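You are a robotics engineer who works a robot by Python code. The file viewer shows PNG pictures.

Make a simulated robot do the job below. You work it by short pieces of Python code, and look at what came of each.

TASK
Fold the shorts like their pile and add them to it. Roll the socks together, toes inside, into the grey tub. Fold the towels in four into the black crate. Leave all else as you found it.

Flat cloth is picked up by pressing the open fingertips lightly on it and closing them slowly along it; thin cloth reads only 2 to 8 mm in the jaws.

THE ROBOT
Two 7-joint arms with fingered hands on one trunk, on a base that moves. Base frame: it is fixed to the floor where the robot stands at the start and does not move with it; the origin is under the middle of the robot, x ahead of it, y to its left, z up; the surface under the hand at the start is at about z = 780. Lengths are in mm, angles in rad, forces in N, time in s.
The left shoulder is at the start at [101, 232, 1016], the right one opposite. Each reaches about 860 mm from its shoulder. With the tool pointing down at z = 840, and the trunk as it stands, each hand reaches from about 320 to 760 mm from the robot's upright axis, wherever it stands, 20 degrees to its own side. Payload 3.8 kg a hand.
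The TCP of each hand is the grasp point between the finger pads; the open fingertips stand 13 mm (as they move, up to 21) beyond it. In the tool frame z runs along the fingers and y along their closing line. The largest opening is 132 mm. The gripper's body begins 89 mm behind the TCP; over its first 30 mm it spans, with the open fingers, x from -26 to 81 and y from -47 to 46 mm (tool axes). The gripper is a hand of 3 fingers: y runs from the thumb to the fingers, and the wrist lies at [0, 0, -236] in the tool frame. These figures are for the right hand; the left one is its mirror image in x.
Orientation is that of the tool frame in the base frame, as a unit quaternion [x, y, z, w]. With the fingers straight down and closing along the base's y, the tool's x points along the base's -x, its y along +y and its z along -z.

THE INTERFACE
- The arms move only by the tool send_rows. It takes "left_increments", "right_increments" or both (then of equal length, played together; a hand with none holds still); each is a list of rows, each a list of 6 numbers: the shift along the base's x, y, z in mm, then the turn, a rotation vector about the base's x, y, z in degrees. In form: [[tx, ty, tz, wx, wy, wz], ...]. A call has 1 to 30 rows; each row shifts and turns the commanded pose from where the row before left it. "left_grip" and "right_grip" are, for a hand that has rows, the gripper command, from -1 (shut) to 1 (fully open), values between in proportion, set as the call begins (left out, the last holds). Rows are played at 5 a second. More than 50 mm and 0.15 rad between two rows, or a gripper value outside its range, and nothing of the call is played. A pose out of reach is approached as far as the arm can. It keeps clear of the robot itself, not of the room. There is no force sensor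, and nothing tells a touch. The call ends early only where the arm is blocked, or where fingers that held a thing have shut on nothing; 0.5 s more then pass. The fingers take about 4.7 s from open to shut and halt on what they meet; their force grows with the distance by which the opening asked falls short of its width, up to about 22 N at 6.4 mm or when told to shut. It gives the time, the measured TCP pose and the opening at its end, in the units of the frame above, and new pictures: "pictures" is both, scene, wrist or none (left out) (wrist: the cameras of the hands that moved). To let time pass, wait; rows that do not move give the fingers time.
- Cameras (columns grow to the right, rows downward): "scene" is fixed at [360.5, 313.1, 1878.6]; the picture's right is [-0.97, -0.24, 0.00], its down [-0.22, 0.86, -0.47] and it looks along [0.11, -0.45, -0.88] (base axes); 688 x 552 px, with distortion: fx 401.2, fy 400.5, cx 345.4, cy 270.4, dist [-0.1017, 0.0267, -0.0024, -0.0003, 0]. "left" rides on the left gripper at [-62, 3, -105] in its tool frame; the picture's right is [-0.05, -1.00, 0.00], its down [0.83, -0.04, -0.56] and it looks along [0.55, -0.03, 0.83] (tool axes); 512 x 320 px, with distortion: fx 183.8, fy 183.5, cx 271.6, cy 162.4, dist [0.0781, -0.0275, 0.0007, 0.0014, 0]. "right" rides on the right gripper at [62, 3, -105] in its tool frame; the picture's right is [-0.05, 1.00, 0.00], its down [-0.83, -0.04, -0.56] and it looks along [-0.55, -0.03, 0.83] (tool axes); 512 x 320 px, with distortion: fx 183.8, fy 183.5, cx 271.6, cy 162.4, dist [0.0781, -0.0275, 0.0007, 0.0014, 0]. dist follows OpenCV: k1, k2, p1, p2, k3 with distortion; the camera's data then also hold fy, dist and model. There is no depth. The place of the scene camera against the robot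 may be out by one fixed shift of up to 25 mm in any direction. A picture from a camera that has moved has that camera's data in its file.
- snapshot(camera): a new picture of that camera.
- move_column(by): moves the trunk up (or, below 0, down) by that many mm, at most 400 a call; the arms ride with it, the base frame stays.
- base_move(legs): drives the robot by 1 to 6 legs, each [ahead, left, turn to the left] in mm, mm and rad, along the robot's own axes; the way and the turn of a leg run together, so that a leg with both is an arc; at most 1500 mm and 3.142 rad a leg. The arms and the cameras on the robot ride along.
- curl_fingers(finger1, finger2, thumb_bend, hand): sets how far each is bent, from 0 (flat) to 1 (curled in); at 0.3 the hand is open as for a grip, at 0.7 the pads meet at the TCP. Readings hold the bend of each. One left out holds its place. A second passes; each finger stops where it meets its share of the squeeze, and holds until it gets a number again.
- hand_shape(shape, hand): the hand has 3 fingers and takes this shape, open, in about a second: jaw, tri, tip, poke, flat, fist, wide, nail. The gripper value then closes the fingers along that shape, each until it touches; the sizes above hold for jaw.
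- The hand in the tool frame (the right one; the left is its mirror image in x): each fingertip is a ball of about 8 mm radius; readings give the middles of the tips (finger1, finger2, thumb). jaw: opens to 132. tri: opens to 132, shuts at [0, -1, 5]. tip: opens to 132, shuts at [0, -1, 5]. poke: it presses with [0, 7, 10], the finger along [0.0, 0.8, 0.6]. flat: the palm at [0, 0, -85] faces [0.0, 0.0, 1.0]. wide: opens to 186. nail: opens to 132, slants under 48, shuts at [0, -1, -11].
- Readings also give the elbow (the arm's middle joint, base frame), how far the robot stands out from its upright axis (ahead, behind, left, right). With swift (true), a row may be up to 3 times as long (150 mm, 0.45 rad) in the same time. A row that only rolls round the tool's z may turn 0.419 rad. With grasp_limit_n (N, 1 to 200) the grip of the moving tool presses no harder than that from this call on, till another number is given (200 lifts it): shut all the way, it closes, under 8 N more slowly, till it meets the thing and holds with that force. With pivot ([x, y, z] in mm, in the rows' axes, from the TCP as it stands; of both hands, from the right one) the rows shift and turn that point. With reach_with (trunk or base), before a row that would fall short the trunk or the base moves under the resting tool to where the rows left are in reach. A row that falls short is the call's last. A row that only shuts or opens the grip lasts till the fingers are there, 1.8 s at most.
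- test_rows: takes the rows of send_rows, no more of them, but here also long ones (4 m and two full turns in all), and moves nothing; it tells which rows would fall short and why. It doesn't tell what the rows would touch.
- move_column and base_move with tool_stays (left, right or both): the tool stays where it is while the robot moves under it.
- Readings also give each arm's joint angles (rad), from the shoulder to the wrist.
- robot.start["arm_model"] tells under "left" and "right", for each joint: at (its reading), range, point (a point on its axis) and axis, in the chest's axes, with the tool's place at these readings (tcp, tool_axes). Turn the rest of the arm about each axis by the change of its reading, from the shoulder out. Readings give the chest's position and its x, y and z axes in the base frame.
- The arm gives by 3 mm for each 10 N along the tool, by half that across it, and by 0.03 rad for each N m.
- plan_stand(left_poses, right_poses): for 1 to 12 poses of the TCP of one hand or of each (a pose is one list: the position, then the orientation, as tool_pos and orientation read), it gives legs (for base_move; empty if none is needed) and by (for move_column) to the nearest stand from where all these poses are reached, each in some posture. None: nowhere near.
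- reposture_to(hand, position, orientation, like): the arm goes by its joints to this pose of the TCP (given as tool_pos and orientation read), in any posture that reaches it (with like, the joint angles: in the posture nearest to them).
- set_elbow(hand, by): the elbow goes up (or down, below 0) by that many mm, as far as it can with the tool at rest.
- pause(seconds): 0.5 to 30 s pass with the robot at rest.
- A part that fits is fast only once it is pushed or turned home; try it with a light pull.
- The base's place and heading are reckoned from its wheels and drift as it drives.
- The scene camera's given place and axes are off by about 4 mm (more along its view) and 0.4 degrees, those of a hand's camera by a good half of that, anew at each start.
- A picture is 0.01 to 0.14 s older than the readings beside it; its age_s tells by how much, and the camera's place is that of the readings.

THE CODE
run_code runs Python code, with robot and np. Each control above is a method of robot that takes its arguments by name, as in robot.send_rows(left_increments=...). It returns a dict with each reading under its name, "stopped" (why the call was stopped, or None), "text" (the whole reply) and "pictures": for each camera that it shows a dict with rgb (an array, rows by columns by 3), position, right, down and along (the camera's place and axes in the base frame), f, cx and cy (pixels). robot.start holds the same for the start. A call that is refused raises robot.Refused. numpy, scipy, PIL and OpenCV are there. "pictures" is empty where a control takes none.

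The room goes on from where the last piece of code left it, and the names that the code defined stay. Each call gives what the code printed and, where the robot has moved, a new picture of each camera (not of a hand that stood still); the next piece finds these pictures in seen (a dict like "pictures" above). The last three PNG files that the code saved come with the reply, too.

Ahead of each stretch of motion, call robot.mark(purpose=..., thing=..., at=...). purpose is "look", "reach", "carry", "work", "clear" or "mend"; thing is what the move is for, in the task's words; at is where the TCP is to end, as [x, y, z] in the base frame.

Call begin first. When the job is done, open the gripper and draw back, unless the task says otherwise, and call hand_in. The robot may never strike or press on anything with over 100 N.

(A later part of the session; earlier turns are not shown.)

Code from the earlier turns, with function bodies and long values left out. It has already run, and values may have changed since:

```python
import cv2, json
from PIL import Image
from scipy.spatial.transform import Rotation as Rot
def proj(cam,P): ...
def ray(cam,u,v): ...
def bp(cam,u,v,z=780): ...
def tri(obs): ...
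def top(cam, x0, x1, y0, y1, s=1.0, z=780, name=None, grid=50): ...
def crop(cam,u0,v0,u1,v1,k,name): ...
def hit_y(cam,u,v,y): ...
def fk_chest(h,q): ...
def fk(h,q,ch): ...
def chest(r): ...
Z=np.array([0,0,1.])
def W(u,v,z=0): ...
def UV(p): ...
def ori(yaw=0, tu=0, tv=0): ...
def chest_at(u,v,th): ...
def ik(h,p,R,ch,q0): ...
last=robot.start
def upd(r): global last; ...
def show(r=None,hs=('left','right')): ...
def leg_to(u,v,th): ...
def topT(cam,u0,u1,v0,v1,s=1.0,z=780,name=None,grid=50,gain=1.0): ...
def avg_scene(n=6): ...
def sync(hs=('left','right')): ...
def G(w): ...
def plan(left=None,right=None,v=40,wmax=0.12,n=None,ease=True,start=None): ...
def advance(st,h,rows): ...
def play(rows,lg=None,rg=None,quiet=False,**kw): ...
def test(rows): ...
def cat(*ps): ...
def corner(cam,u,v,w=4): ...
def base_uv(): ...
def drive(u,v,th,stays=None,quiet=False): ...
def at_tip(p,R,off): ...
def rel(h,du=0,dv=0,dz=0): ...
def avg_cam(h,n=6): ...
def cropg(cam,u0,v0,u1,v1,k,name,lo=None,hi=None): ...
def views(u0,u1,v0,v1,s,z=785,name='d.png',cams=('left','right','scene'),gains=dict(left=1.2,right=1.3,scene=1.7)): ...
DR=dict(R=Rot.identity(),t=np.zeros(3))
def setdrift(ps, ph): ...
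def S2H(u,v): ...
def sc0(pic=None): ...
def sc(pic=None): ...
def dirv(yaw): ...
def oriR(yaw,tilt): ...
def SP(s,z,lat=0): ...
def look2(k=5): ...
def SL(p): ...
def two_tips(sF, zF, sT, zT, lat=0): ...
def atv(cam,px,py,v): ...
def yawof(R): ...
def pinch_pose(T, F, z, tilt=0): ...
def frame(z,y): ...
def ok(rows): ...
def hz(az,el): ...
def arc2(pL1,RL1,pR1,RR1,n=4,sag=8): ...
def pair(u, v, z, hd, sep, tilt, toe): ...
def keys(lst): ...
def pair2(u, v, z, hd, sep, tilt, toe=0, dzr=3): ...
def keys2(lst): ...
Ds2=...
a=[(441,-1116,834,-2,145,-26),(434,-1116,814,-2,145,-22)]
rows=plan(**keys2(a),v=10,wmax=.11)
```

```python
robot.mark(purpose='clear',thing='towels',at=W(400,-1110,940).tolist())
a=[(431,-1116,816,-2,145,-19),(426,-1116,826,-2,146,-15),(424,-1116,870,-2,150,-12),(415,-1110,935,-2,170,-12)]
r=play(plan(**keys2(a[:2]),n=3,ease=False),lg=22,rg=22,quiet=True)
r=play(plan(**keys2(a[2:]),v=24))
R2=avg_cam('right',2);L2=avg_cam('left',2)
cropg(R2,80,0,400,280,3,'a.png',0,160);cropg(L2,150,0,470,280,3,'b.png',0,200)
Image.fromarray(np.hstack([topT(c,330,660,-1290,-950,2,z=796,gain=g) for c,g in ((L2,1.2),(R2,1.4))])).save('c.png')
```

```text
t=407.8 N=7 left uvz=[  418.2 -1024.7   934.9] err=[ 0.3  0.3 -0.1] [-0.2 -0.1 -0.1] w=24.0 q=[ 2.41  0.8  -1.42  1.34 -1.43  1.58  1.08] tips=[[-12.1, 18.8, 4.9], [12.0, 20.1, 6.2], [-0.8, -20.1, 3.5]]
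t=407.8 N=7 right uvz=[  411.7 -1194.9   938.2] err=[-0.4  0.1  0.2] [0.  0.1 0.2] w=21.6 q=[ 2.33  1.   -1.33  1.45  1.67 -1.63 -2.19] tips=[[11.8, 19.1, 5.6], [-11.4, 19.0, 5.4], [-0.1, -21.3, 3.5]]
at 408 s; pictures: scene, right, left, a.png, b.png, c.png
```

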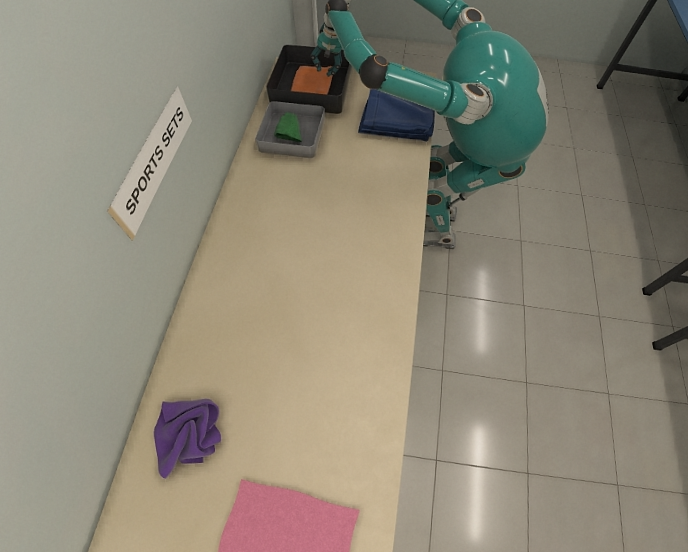

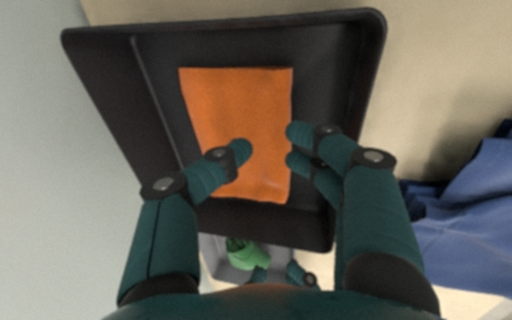

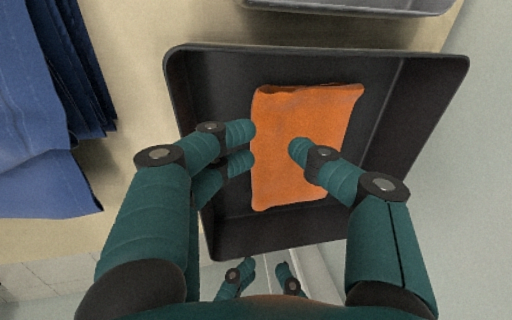

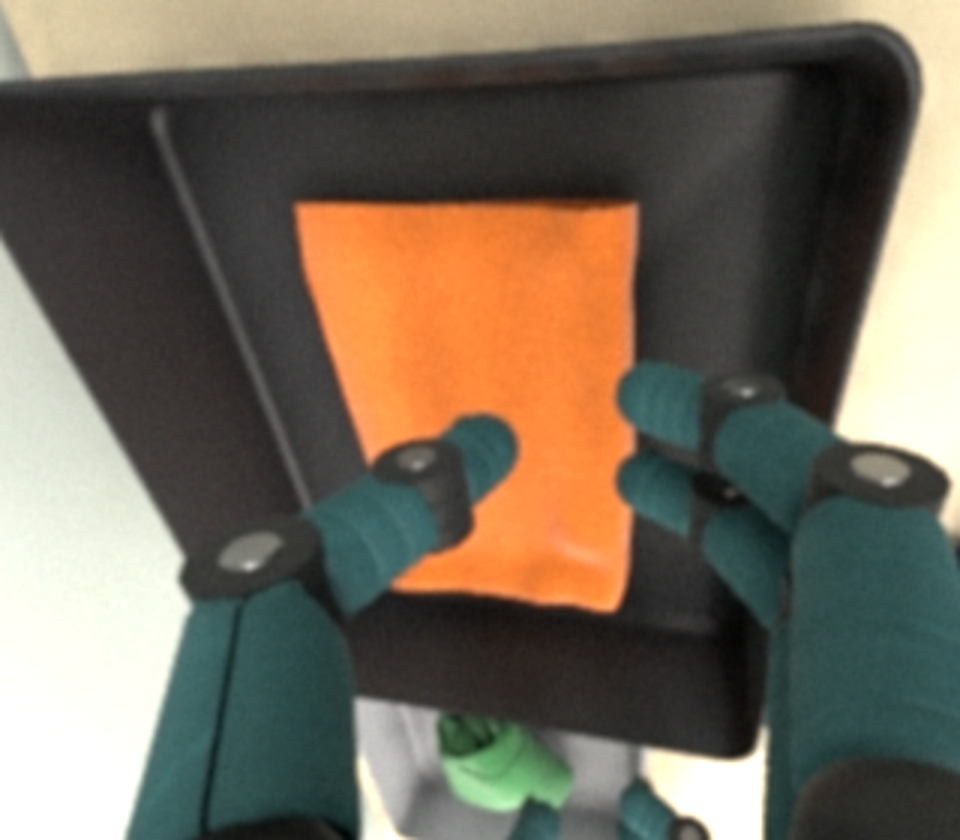

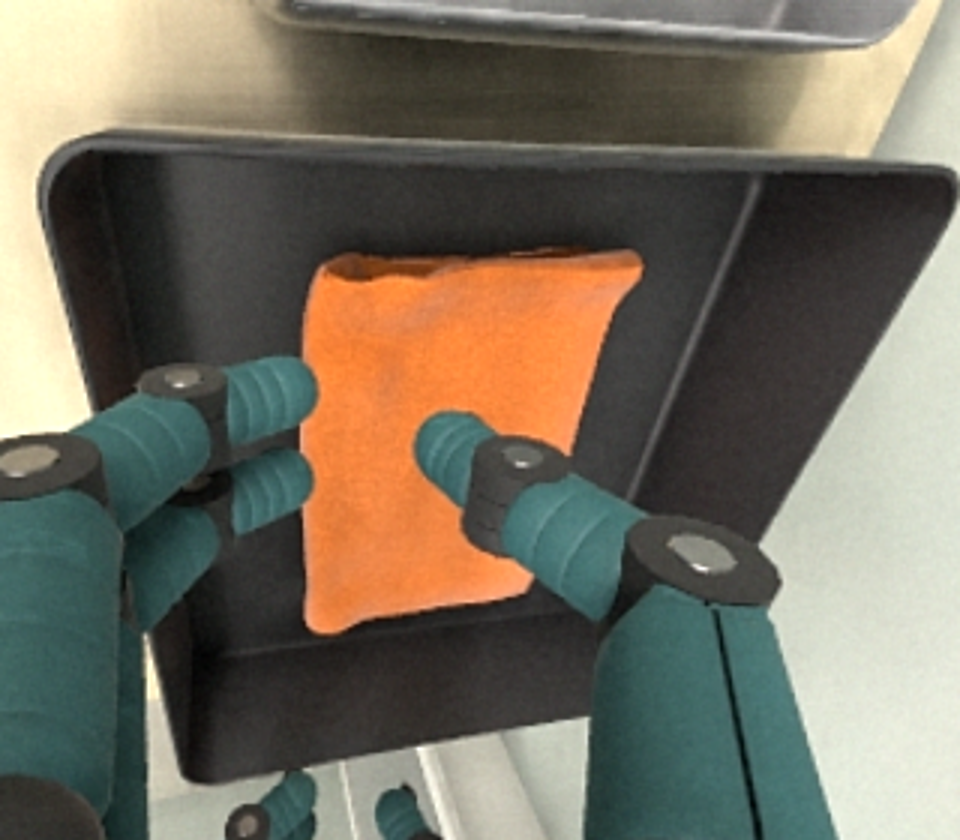

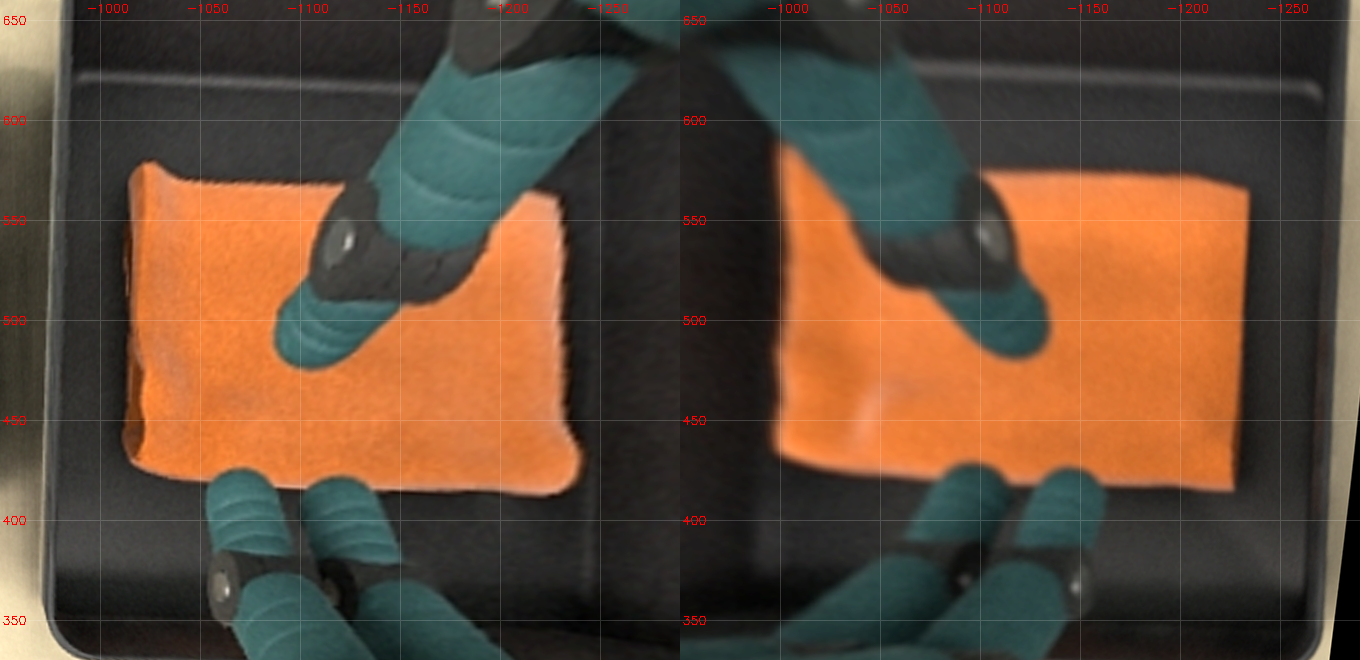

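```python
robot.mark(purpose='reach',thing='towels',at=W(500,262,900).tolist())
rows=plan(left=[(W(300,-950,940),ori(5))],right=[(W(240,-1270,940),ori(0))],v=36,wmax=.14);print(ok(rows))
r=play(rows,lg=30,rg=64)
r=drive(-204,125,-15)
views(380,730,100,480,1.6,z=790,name='c.png',cams=('left','scene'),gains=dict(left=1.2,scene=2.0));None
```

```text
ok
t=410.9 N=13 left uvz=[ 299.3 -949.7  940. ] err=[-0.7  0.3  0. ] [-0.1 -0.   0.1] w=31.2 q=[ 2.32  1.08 -1.25  1.76 -1.23  1.75 -0.19] tips=[[-12.0, 23.2, 5.1], [12.0, 22.5, 4.6], [-0.1, -23.9, 2.9]]
t=410.9 N=13 right uvz=[  239.4 -1269.6   940.3] err=[-0.6  0.4  0.3] [-0.   0.2  0.1] w=63.1 q=[ 2.37  1.44 -1.35  2.    2.   -1.71 -0.5 ] tips=[[11.5, 40.2, 5.6], [-11.7, 40.2, 5.3], [-0.4, -41.1, 4.1]]
t 420.7 stopped None base [-182.6   74.8  -17.4] chest z 1004.8
   left [321.6  36.1 939.8] 31.2 [ 2.32  1.08 -1.25  1.76 -1.23  1.75 -0.19]
   right [ 183.8 -259.2  940.5] 63.1 [ 2.37  1.44 -1.35  2.    2.   -1.71 -0.5 ]
at 421 s; pictures: scene, right, left, c.png
```

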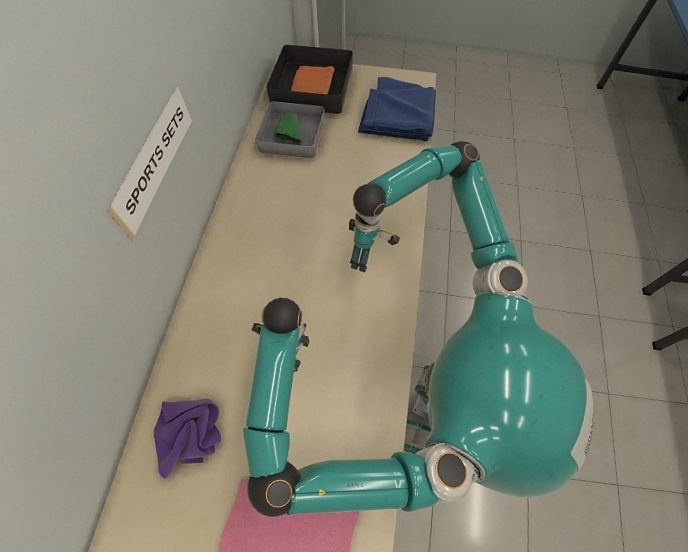

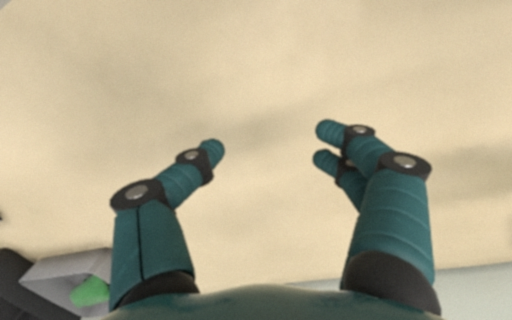

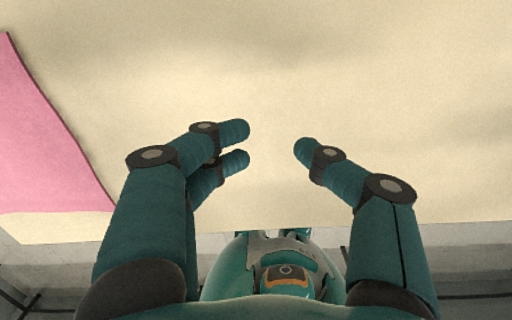

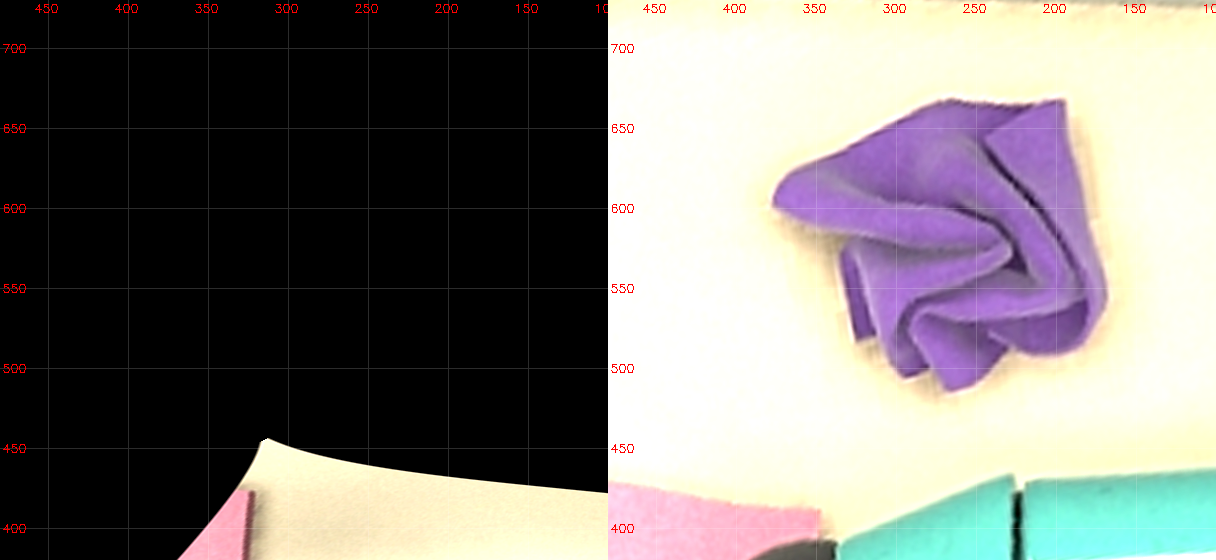

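```python
L0=avg_cam('left',2)
rows=plan(left=[(W(455,205,905),ori(-88,10))],v=34,wmax=.14);print(ok(rows))
r=play(rows)
L1=avg_cam('left',5)
cropg(L1,100,0,420,260,4,'a.png',0,200)
Image.fromarray(np.hstack([topT(L1,380,730,120,480,2.2,z=786,gain=1.4),topT(avg_scene(3),380,730,120,480,2.2,z=786,gain=2.0)])).save('c.png')
```

```text
ok
t=423.4 N=12 left uvz=[454.3 204.  905.9] err=[-0.7 -1.   0.9] [-0.1 -0.2 -0. ] w=31.2 q=[ 2.07  1.46 -1.18  1.71 -1.5   1.66 -2.06] tips=[[-12.0, 23.2, 5.1], [12.0, 22.5, 4.6], [-0.1, -23.9, 2.9]]
at 423 s; pictures: scene, left, a.png, c.png
```

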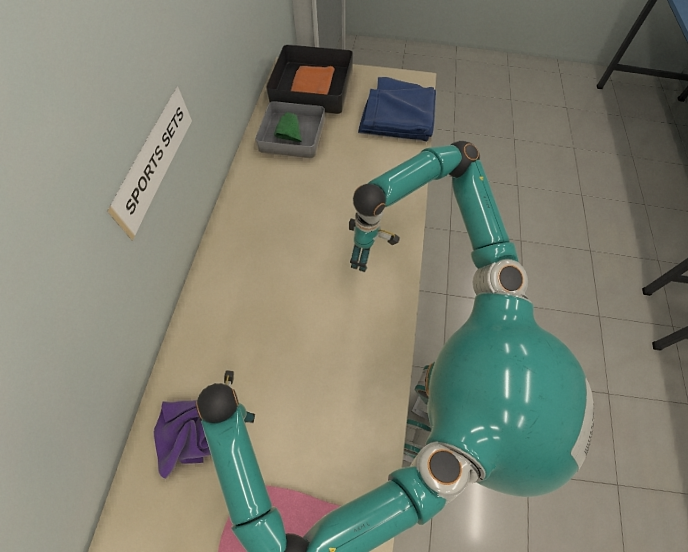

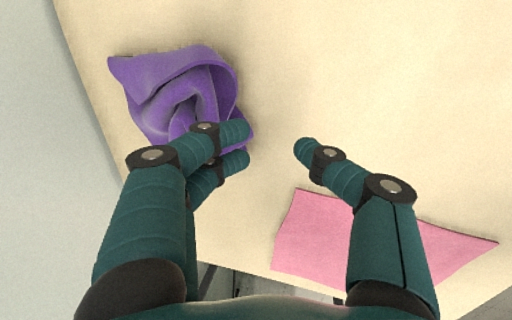

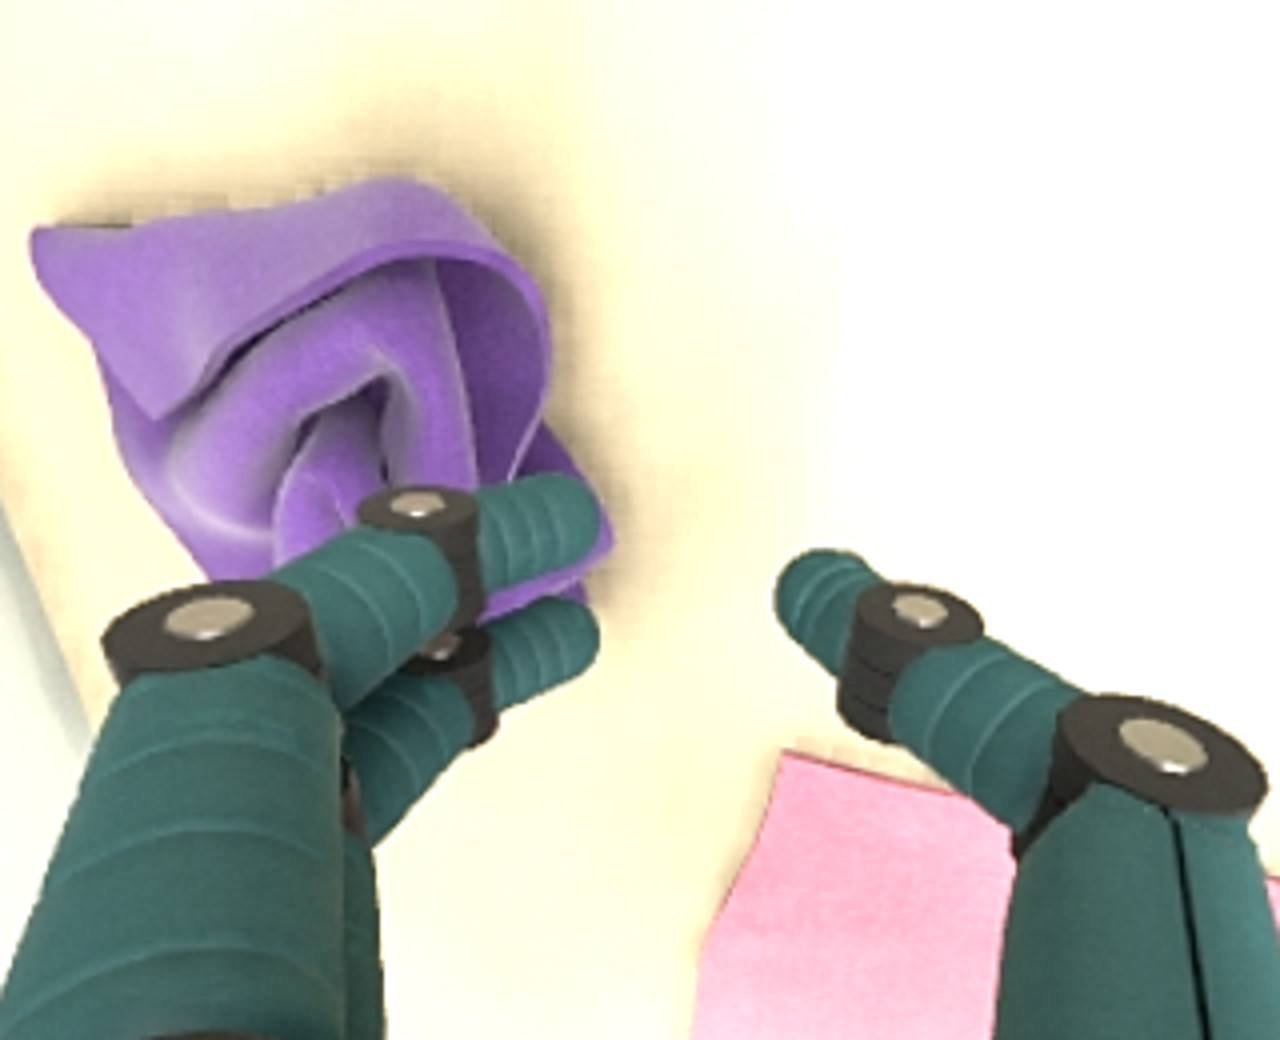

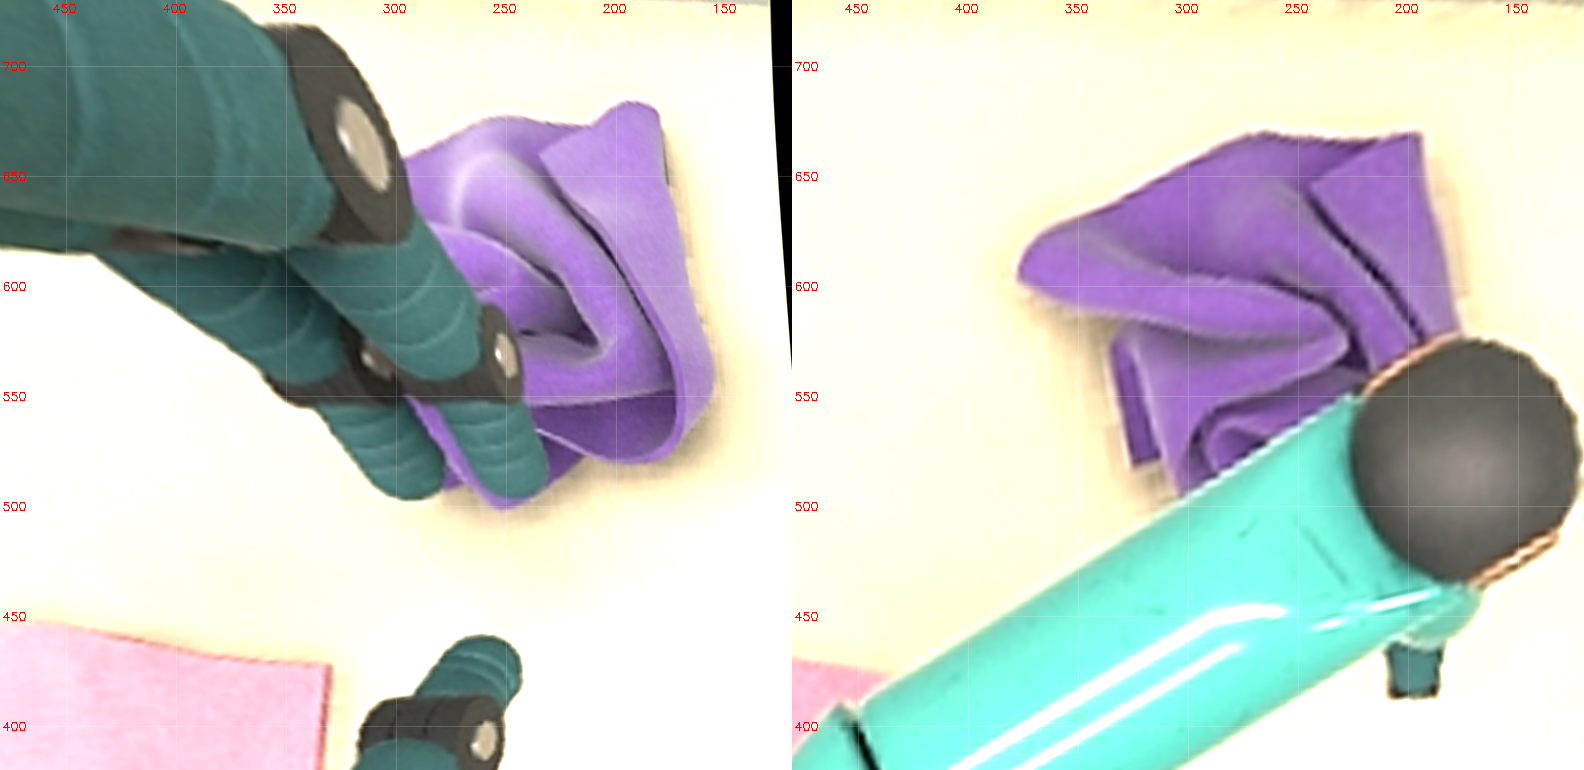

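```python
S0=sc0()
ph=[UV(bp(L1,295.5,187.5,785))[:2],UV(bp(L1,499,243,785))[:2]];print(np.round(ph,1),UV(bp(L0,7,32,785)).round(1))
ps=[UV(bp(S0,242.3,479.3,785))[:2],UV(bp(S0,359.5,508.5,785))[:2]];print(np.round(ps,1))
old=dict(DR);setdrift(ps,ph)
Ds=avg_scene(8)
print('tcp right seen at',proj(Ds,np.array(last['right_tool_pos'])).round(1))
cropg(Ds,145,390,235,485,10,'b.png',0,150)
cropg(L1,100,30,260,160,8,'a.png',20,220)
```

```text
[[427.2 331.2]
 [133.3 362.1]] [422.9 327.8 785. ]
[[388.1 363.7]
 [ 91.4 378.6]]
drift deg -3.1171586570017307
tcp right seen at [364.5 253. ]
at 423 s; pictures: b.png, a.png
```

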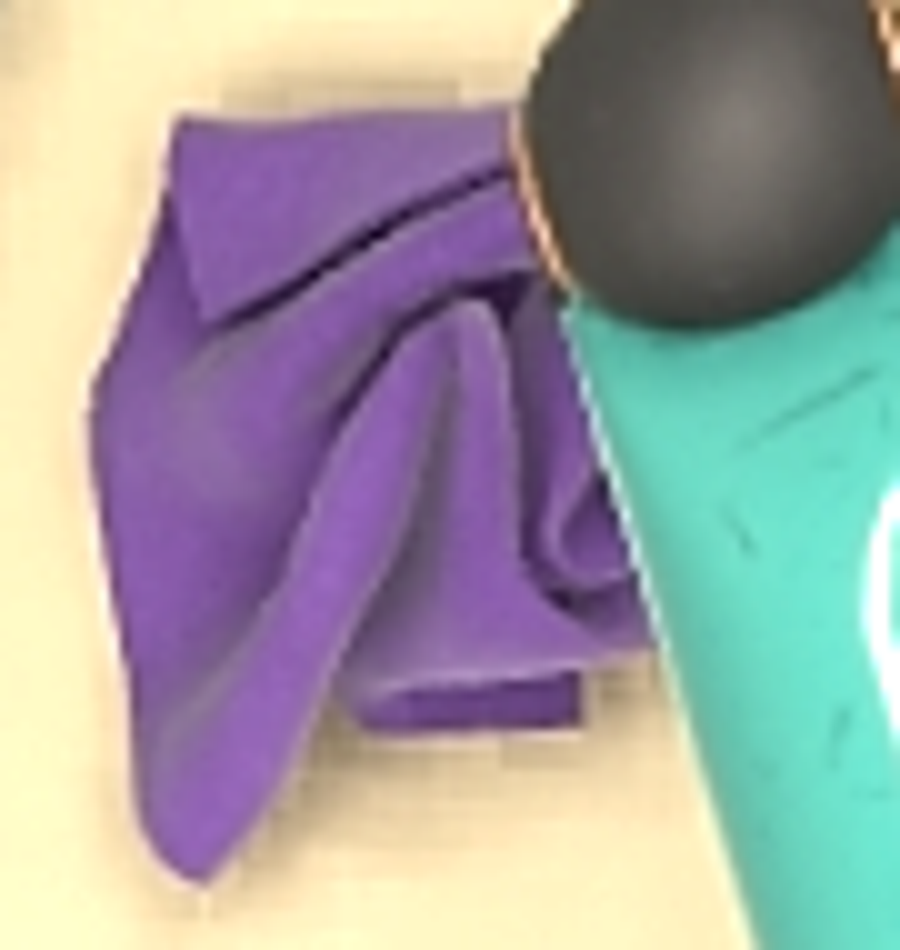

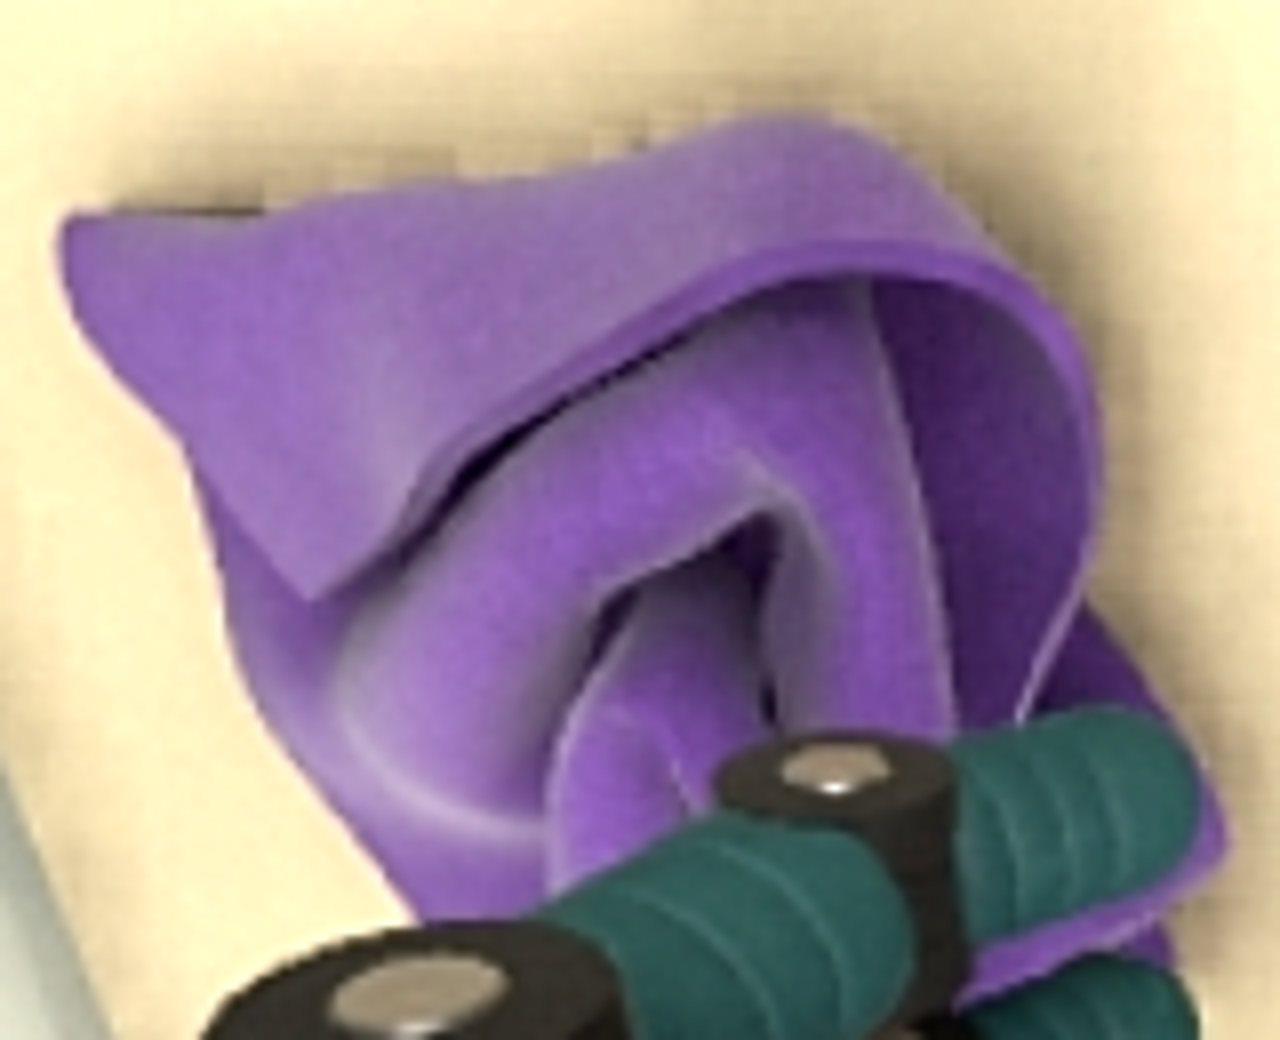

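```python
q,e=tri([(Ds,165.8,422.2),(L1,139,105)]);print('Q',UV(q).round(1),e)
q,e=tri([(Ds,162.8,401.8),(L1,108.5,57.5)]);print('fold end',UV(q).round(1),e)
edgeL=np.array([(139,105),(151,92),(158,84.5),(172,75.5),(186,67),(198,62.5),(210,61.5),(224,64.5),(234,73),(237,86),(235,103),(227,120)])
tt=np.linspace(0,len(edgeL)-1,120);EL=np.c_[np.interp(tt,range(len(edgeL)),edgeL[:,0]),np.interp(tt,range(len(edgeL)),edgeL[:,1])]
for s in [(170,419.8),(175,416.7),(180,413.7),(186,410.5),(192,407.8),(195.5,406.4)]:
    best=min((tri([(Ds,*s),(L1,*p)]) for p in EL),key=lambda a:a[1][0]);print(s,UV(best[0]).round(0),best[1])
print('wall',UV(bp(L1,95,110,781)).round(0),UV(bp(L1,55,5,781)).round(0))
```

```text
Q [650.  227.  799.4] [4.9, 4.9]
fold end [679.3 176.9 788.9] [5.2, 5.2]
(170, 419.8) [634. 220. 816.] [4.5, 4.5]
(175, 416.7) [615. 212. 835.] [4.2, 4.2]
(180, 413.7) [596. 205. 854.] [3.9, 3.9]
(186, 410.5) [575. 197. 875.] [3.2, 3.2]
(192, 407.8) [556. 189. 894.] [1.9, 1.9]
(195.5, 406.4) [545. 185. 904.] [1.0, 1.0]
wall [738. 256. 781.] [732. 135. 781.]
at 423 s; pictures: none, as the robot has not moved
```

```python
robot.mark(purpose='reach',thing='towels',at=W(522,185,818).tolist())
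rows=plan(left=[(W(503,182,872),ori(-76,18))],v=22,wmax=.12);print(ok(rows))
r=play(rows,lg=24)
L2=avg_cam('left',4)
cropg(L2,100,30,380,240,4,'a.png',20,220)
```

```text
ok
t=424.8 N=5 left uvz=[502.6 180.8 871.9] err=[-0.4 -1.2 -0.1] [ 0.2  0.1 -0.3] w=23.3 q=[ 2.01  1.38 -1.21  1.66 -1.68  1.52 -1.84] tips=[[-11.4, 20.1, 4.9], [11.7, 19.7, 5.5], [-0.2, -20.9, 4.7]]
at 425 s; pictures: scene, left, a.png
```

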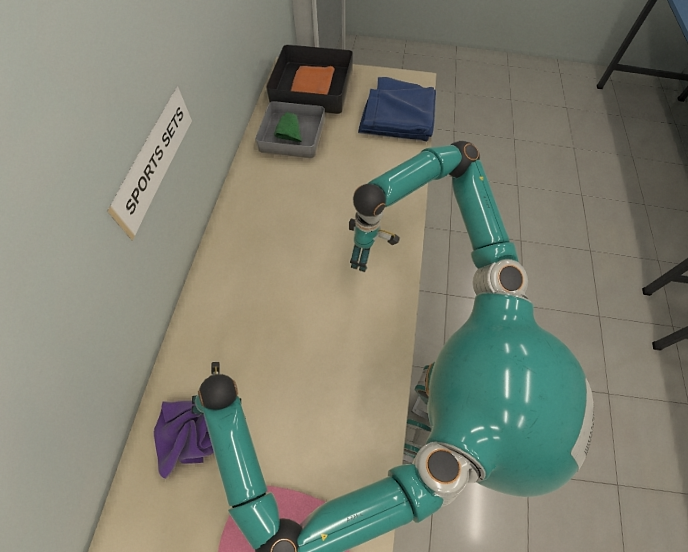

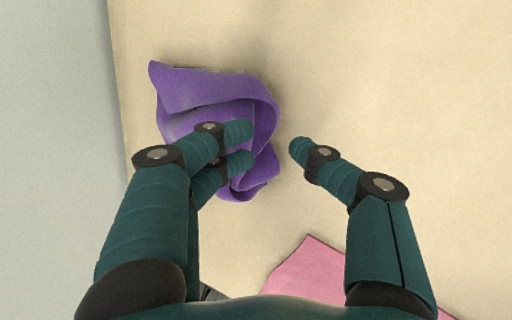

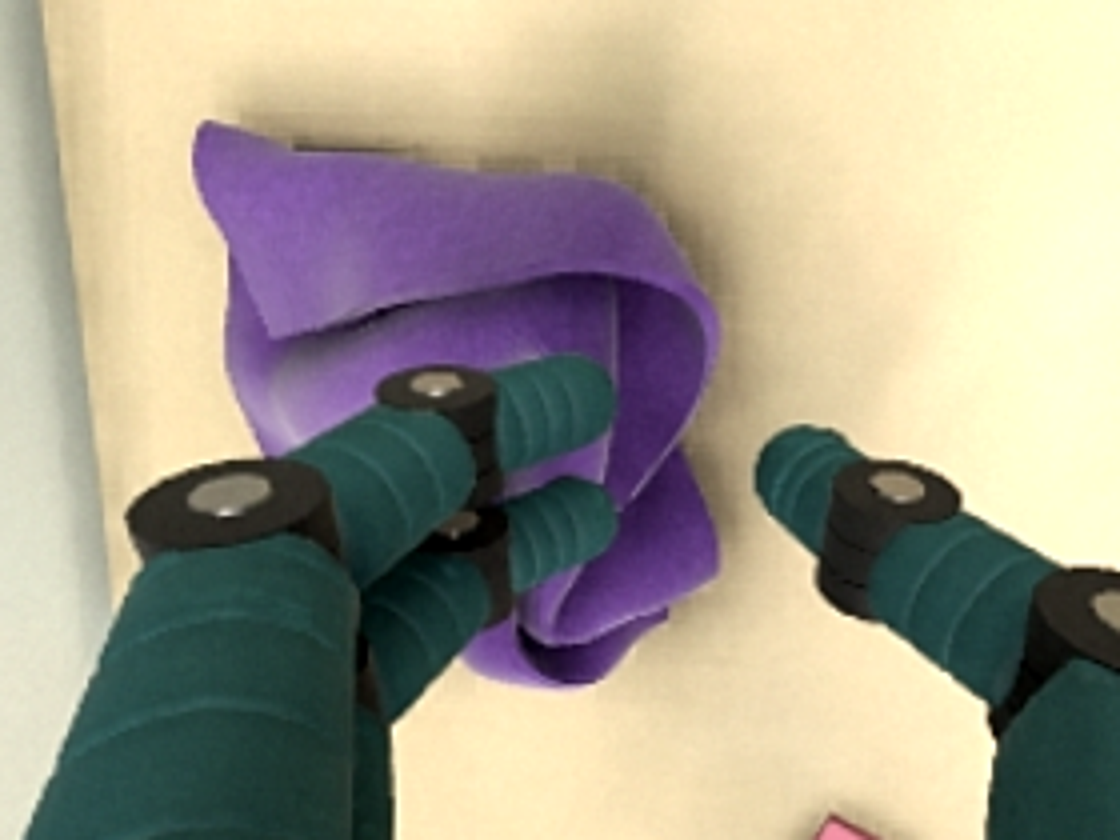

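```python
print('Q',[ (UV(p).round(0),e) for p,e in [tri([(L1,139,105),(L2,167.7,114.5)])]])
for s in [(185,110.5),(200,106),(225,101.2),(245,98.5),(262,100.5),(274,107),(278.5,115),(276,130),(268,143)]:
    res=sorted((tri([(L2,*s),(L1,*p)]) for p in EL),key=lambda a:a[1][0]);res=[a for a in res if 775<a[0][2]<860][:2]
    print(s,[(UV(a[0]).round(0).tolist(),a[1][0]) for a in res])
for z in (800,815,830):
    print(z,[UV(bp(L1,*a,z))[:2].round(0).tolist() for a in [(210,61.5),(237,86)]],[UV(bp(L2,*a,z))[:2].round(0).tolist() for a in [(245,98.5),(278.5,115)]])
Image.fromarray(np.hstack([cv2.addWeighted(topT(L1,480,700,130,280,3,z=z,gain=1.5),.5,topT(L2,480,700,130,280,3,z=z,gain=1.5),.5,0) for z in (800,812,824)])).save('c.png')
```

```text
Q [(array([647., 230., 799.]), [0.9, 0.9])]
(185, 110.5) [([614.0, 209.0, 814.0], 0.2), ([611.0, 207.0, 816.0], 0.6)]
(200, 106) [([591.0, 193.0, 822.0], 0.2), ([592.0, 194.0, 822.0], 0.6)]
(225, 101.2) [([566.0, 178.0, 823.0], 0.3), ([566.0, 178.0, 824.0], 0.4)]
(245, 98.5) [([549.0, 170.0, 822.0], 0.2), ([549.0, 170.0, 820.0], 0.4)]
(262, 100.5) [([534.0, 166.0, 819.0], 0.0), ([535.0, 167.0, 815.0], 0.3)]
(274, 107) [([522.0, 167.0, 822.0], 0.1), ([521.0, 166.0, 825.0], 0.3)]
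(278.5, 115) [([523.0, 185.0, 782.0], 0.0), ([511.0, 164.0, 846.0], 0.1)]
(276, 130) [([518.0, 197.0, 793.0], 0.3), ([519.0, 199.0, 789.0], 0.4)]
(268, 143) [([522.0, 215.0, 794.0], 0.2), ([521.0, 213.0, 797.0], 0.7)]
800 [[544.0, 169.0], [515.0, 189.0]] [[557.0, 176.0], [520.0, 179.0]]
815 [[536.0, 167.0], [509.0, 186.0]] [[551.0, 172.0], [517.0, 174.0]]
830 [[529.0, 165.0], [504.0, 182.0]] [[545.0, 167.0], [514.0, 169.0]]
at 425 s; pictures: c.png
```

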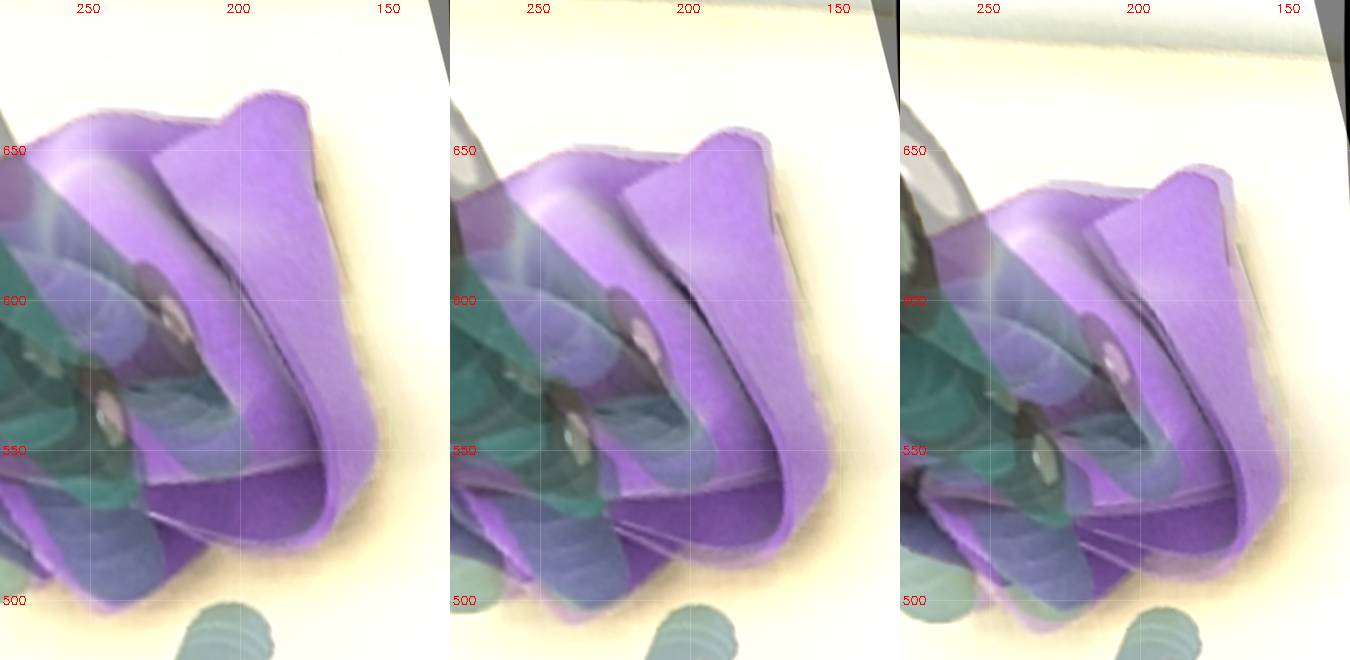

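```python
Rg=ori(-76,0)*Rot.from_rotvec([-np.radians(22),0,0])
pg=W(517,185,801.5)
rows=plan(left=[(pg-30*Rg.apply([0,0,1])+4*Z,Rg),(pg,Rg)],v=16,wmax=.1);print(ok(rows))
r=play(rows,lg=20)
L3=avg_cam('left',2)
cropg(L3,150,50,380,230,5,'a.png',20,220)
```

```text
ok
t=426.7 N=7 left uvz=[516.6 183.4 801.9] err=[-0.4 -1.6  0.4] [-0.2 -0.1 -0.2] w=20.0 q=[ 1.94  1.32 -1.31  1.68 -1.85  1.42 -1.75] tips=[[-13.0, 18.7, 6.4], [11.6, 18.4, 6.5], [0.5, -19.5, 3.7]]
at 427 s; pictures: scene, left, a.png
```

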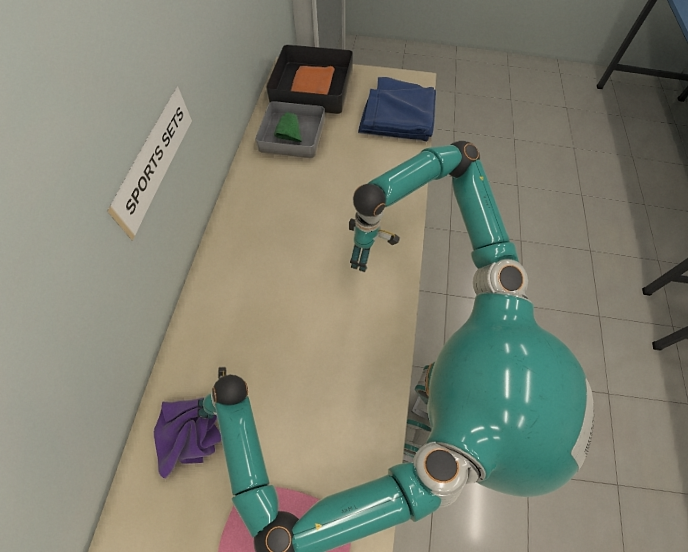

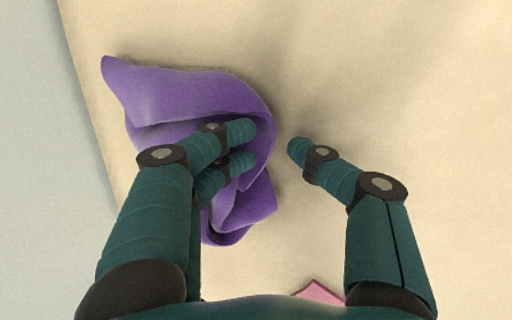

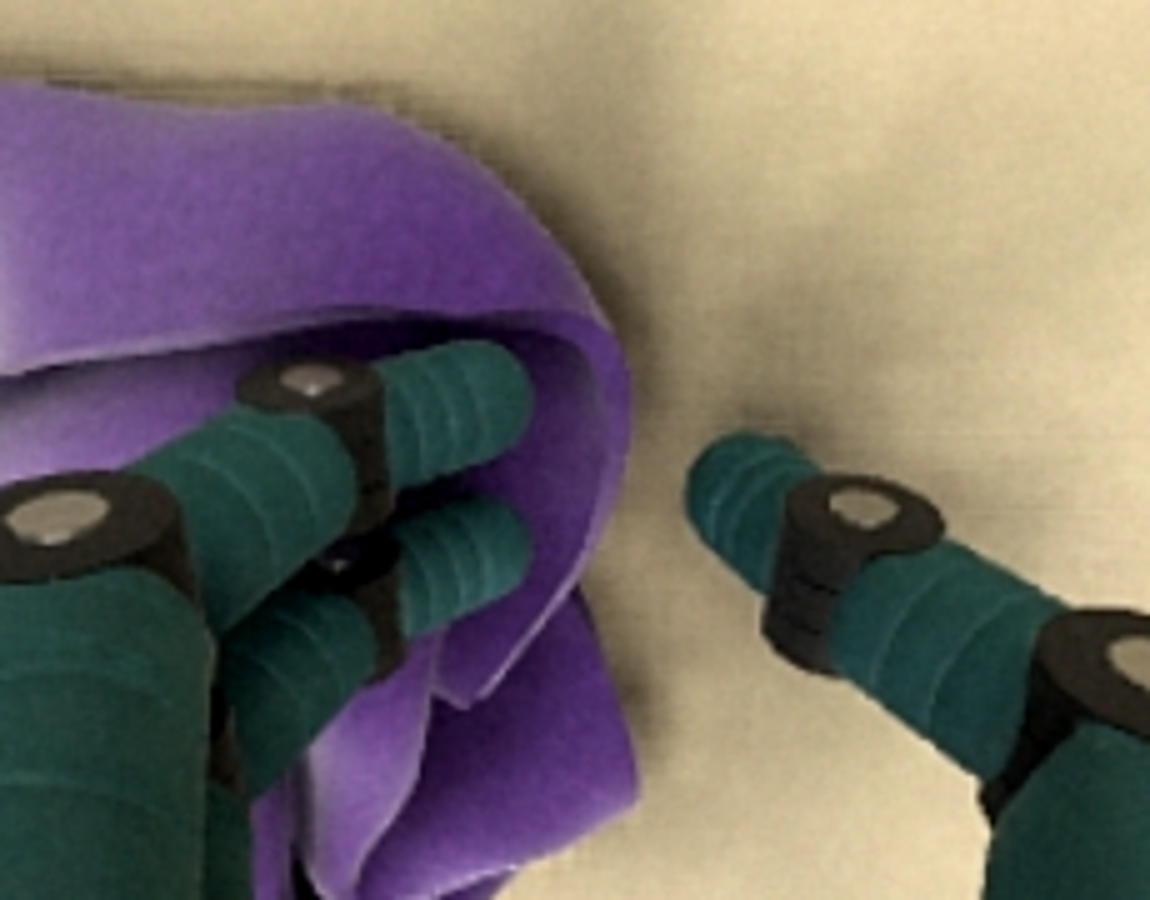

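```python
print([UV(bp(L3,244,191.5,z)).round(0) for z in (785,792,800)])
xg=Rg.apply([1,0,0]);yh=np.r_[Rg.apply([0,1,0])[:2],0]
Rg2=ori(-80,0)*Rot.from_rotvec([-np.radians(17),0,0])
p2=pg+14*xg+4*yh-3.5*Z
r=play(plan(left=[(p2,Rg2)],n=3,ease=False))
r=play(plan(left=[(p2+3*yh-1*Z,Rg2)],n=6,ease=False),lg=0,grasp_limit_n=200)
robot.mark(purpose='work',thing='towels',at=W(400,140,1290).tolist())
r=play(plan(left=[(W(510,198,830),ori(-80,18)),(W(495,192,880),ori(-80,20))],v=20,wmax=.1))
L3=avg_cam('left',2)
cropg(L3,130,30,400,250,4,'a.png',20,220)
```

```text
[array([533., 250., 785.]), array([531., 242., 792.]), array([529., 233., 800.])]
t=427.6 N=3 left uvz=[517.3 198.  798.5] err=[ 0.1 -1.5  0.5] [ 0.1 -0.   0. ] w=20.0 q=[ 1.92  1.34 -1.3   1.61 -1.75  1.41 -1.92] tips=[[-13.0, 18.7, 6.4], [11.6, 18.4, 6.5], [0.5, -19.5, 3.7]]
t=429.7 N=6 left uvz=[519.2 198.4 797.1] err=[-0.7 -1.7  0.1] [ 0.3 -0.   0. ] w=0.0 q=[ 1.92  1.34 -1.3   1.6  -1.75  1.41 -1.92] tips=[[-12.0, 1.4, 5.0], [12.0, 1.5, 5.5], [0.0, -1.1, 2.6]]
t=431.4 N=6 left uvz=[494.3 190.9 880.1] err=[-0.7 -1.1  0.1] [-0.   0.2  0.1] w=0.0 q=[ 2.01  1.43 -1.2   1.74 -1.69  1.51 -1.88] tips=[[-11.2, 3.9, 4.9], [12.0, 4.3, 4.9], [-0.7, -3.5, 2.3]]
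at 431 s; pictures: scene, left, a.png
```

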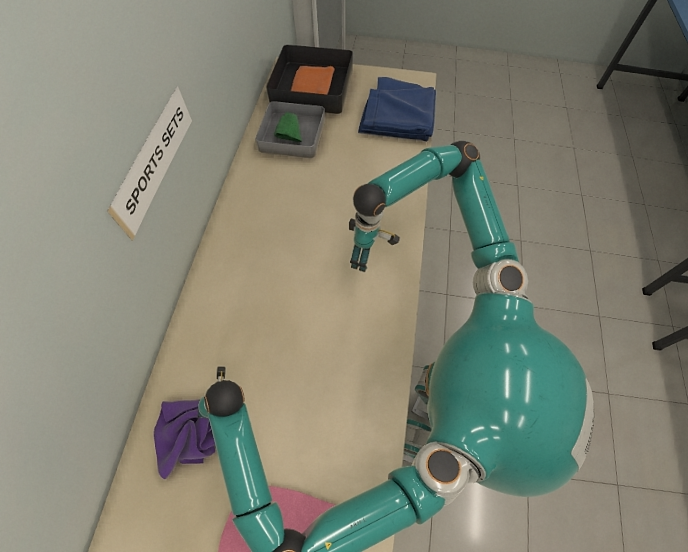

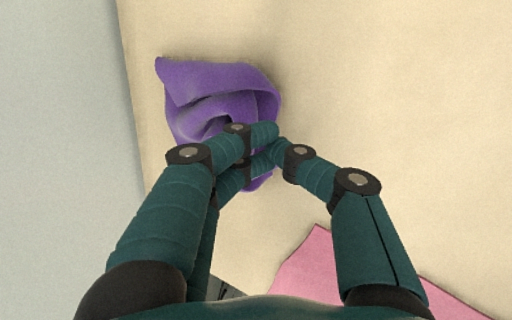

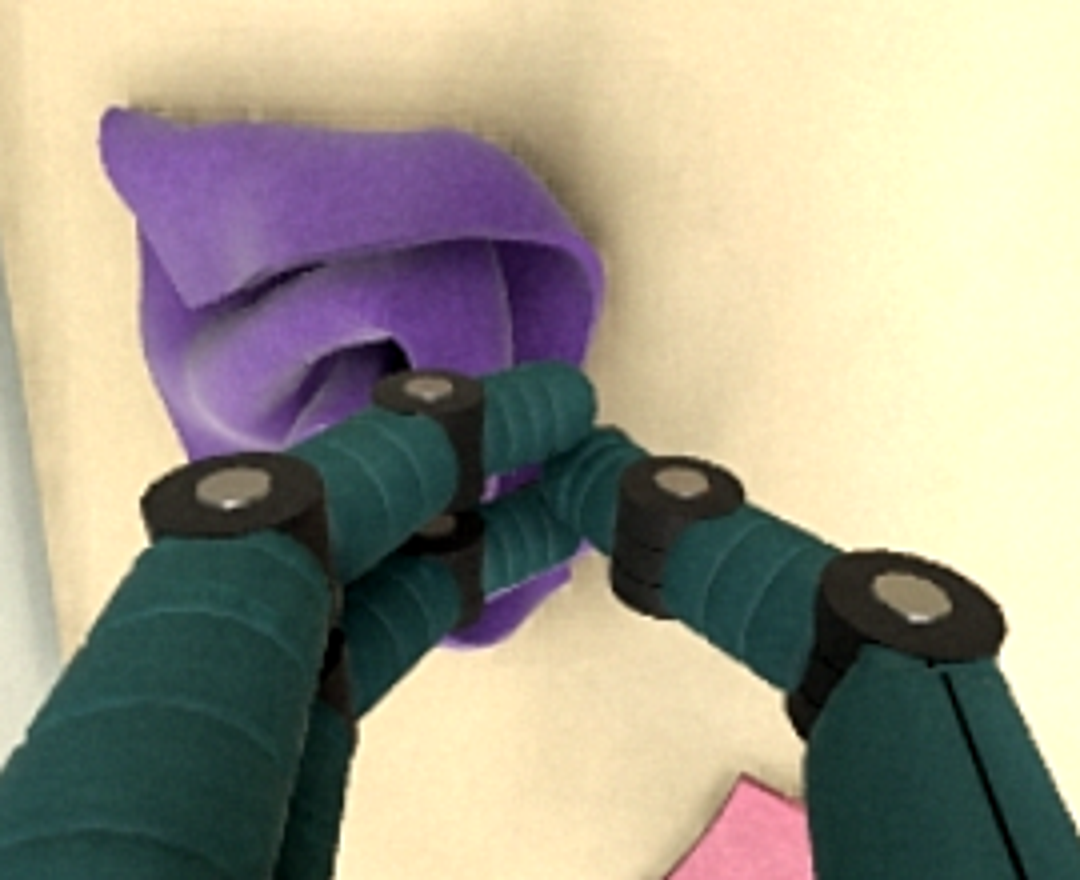

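```python
robot.mark(purpose='mend',thing='towels',at=W(520,200,791).tolist())
rows=plan(left=[(W(506,198,825),ori(-80,18)),(W(514,199,800),ori(-80,14)),(W(520,200,791),ori(-80,4))],v=16,wmax=.08);print(ok(rows))
r=play(rows,lg=24)
L3=avg_cam('left',2)
cropg(L3,150,50,380,230,5,'a.png',20,220)
```

```text
ok
t=433.7 N=9 left uvz=[519.3 198.1 793.4] err=[-0.7 -1.9  2.4] [-0.3 -0.1 -0.1] w=24.6 q=[ 1.94  1.26 -1.29  1.34 -1.53  1.5  -2.14] tips=[[-12.1, 19.7, 5.1], [12.1, 18.9, 5.5], [0.1, -21.3, 3.7]]
at 434 s; pictures: scene, left, a.png
```

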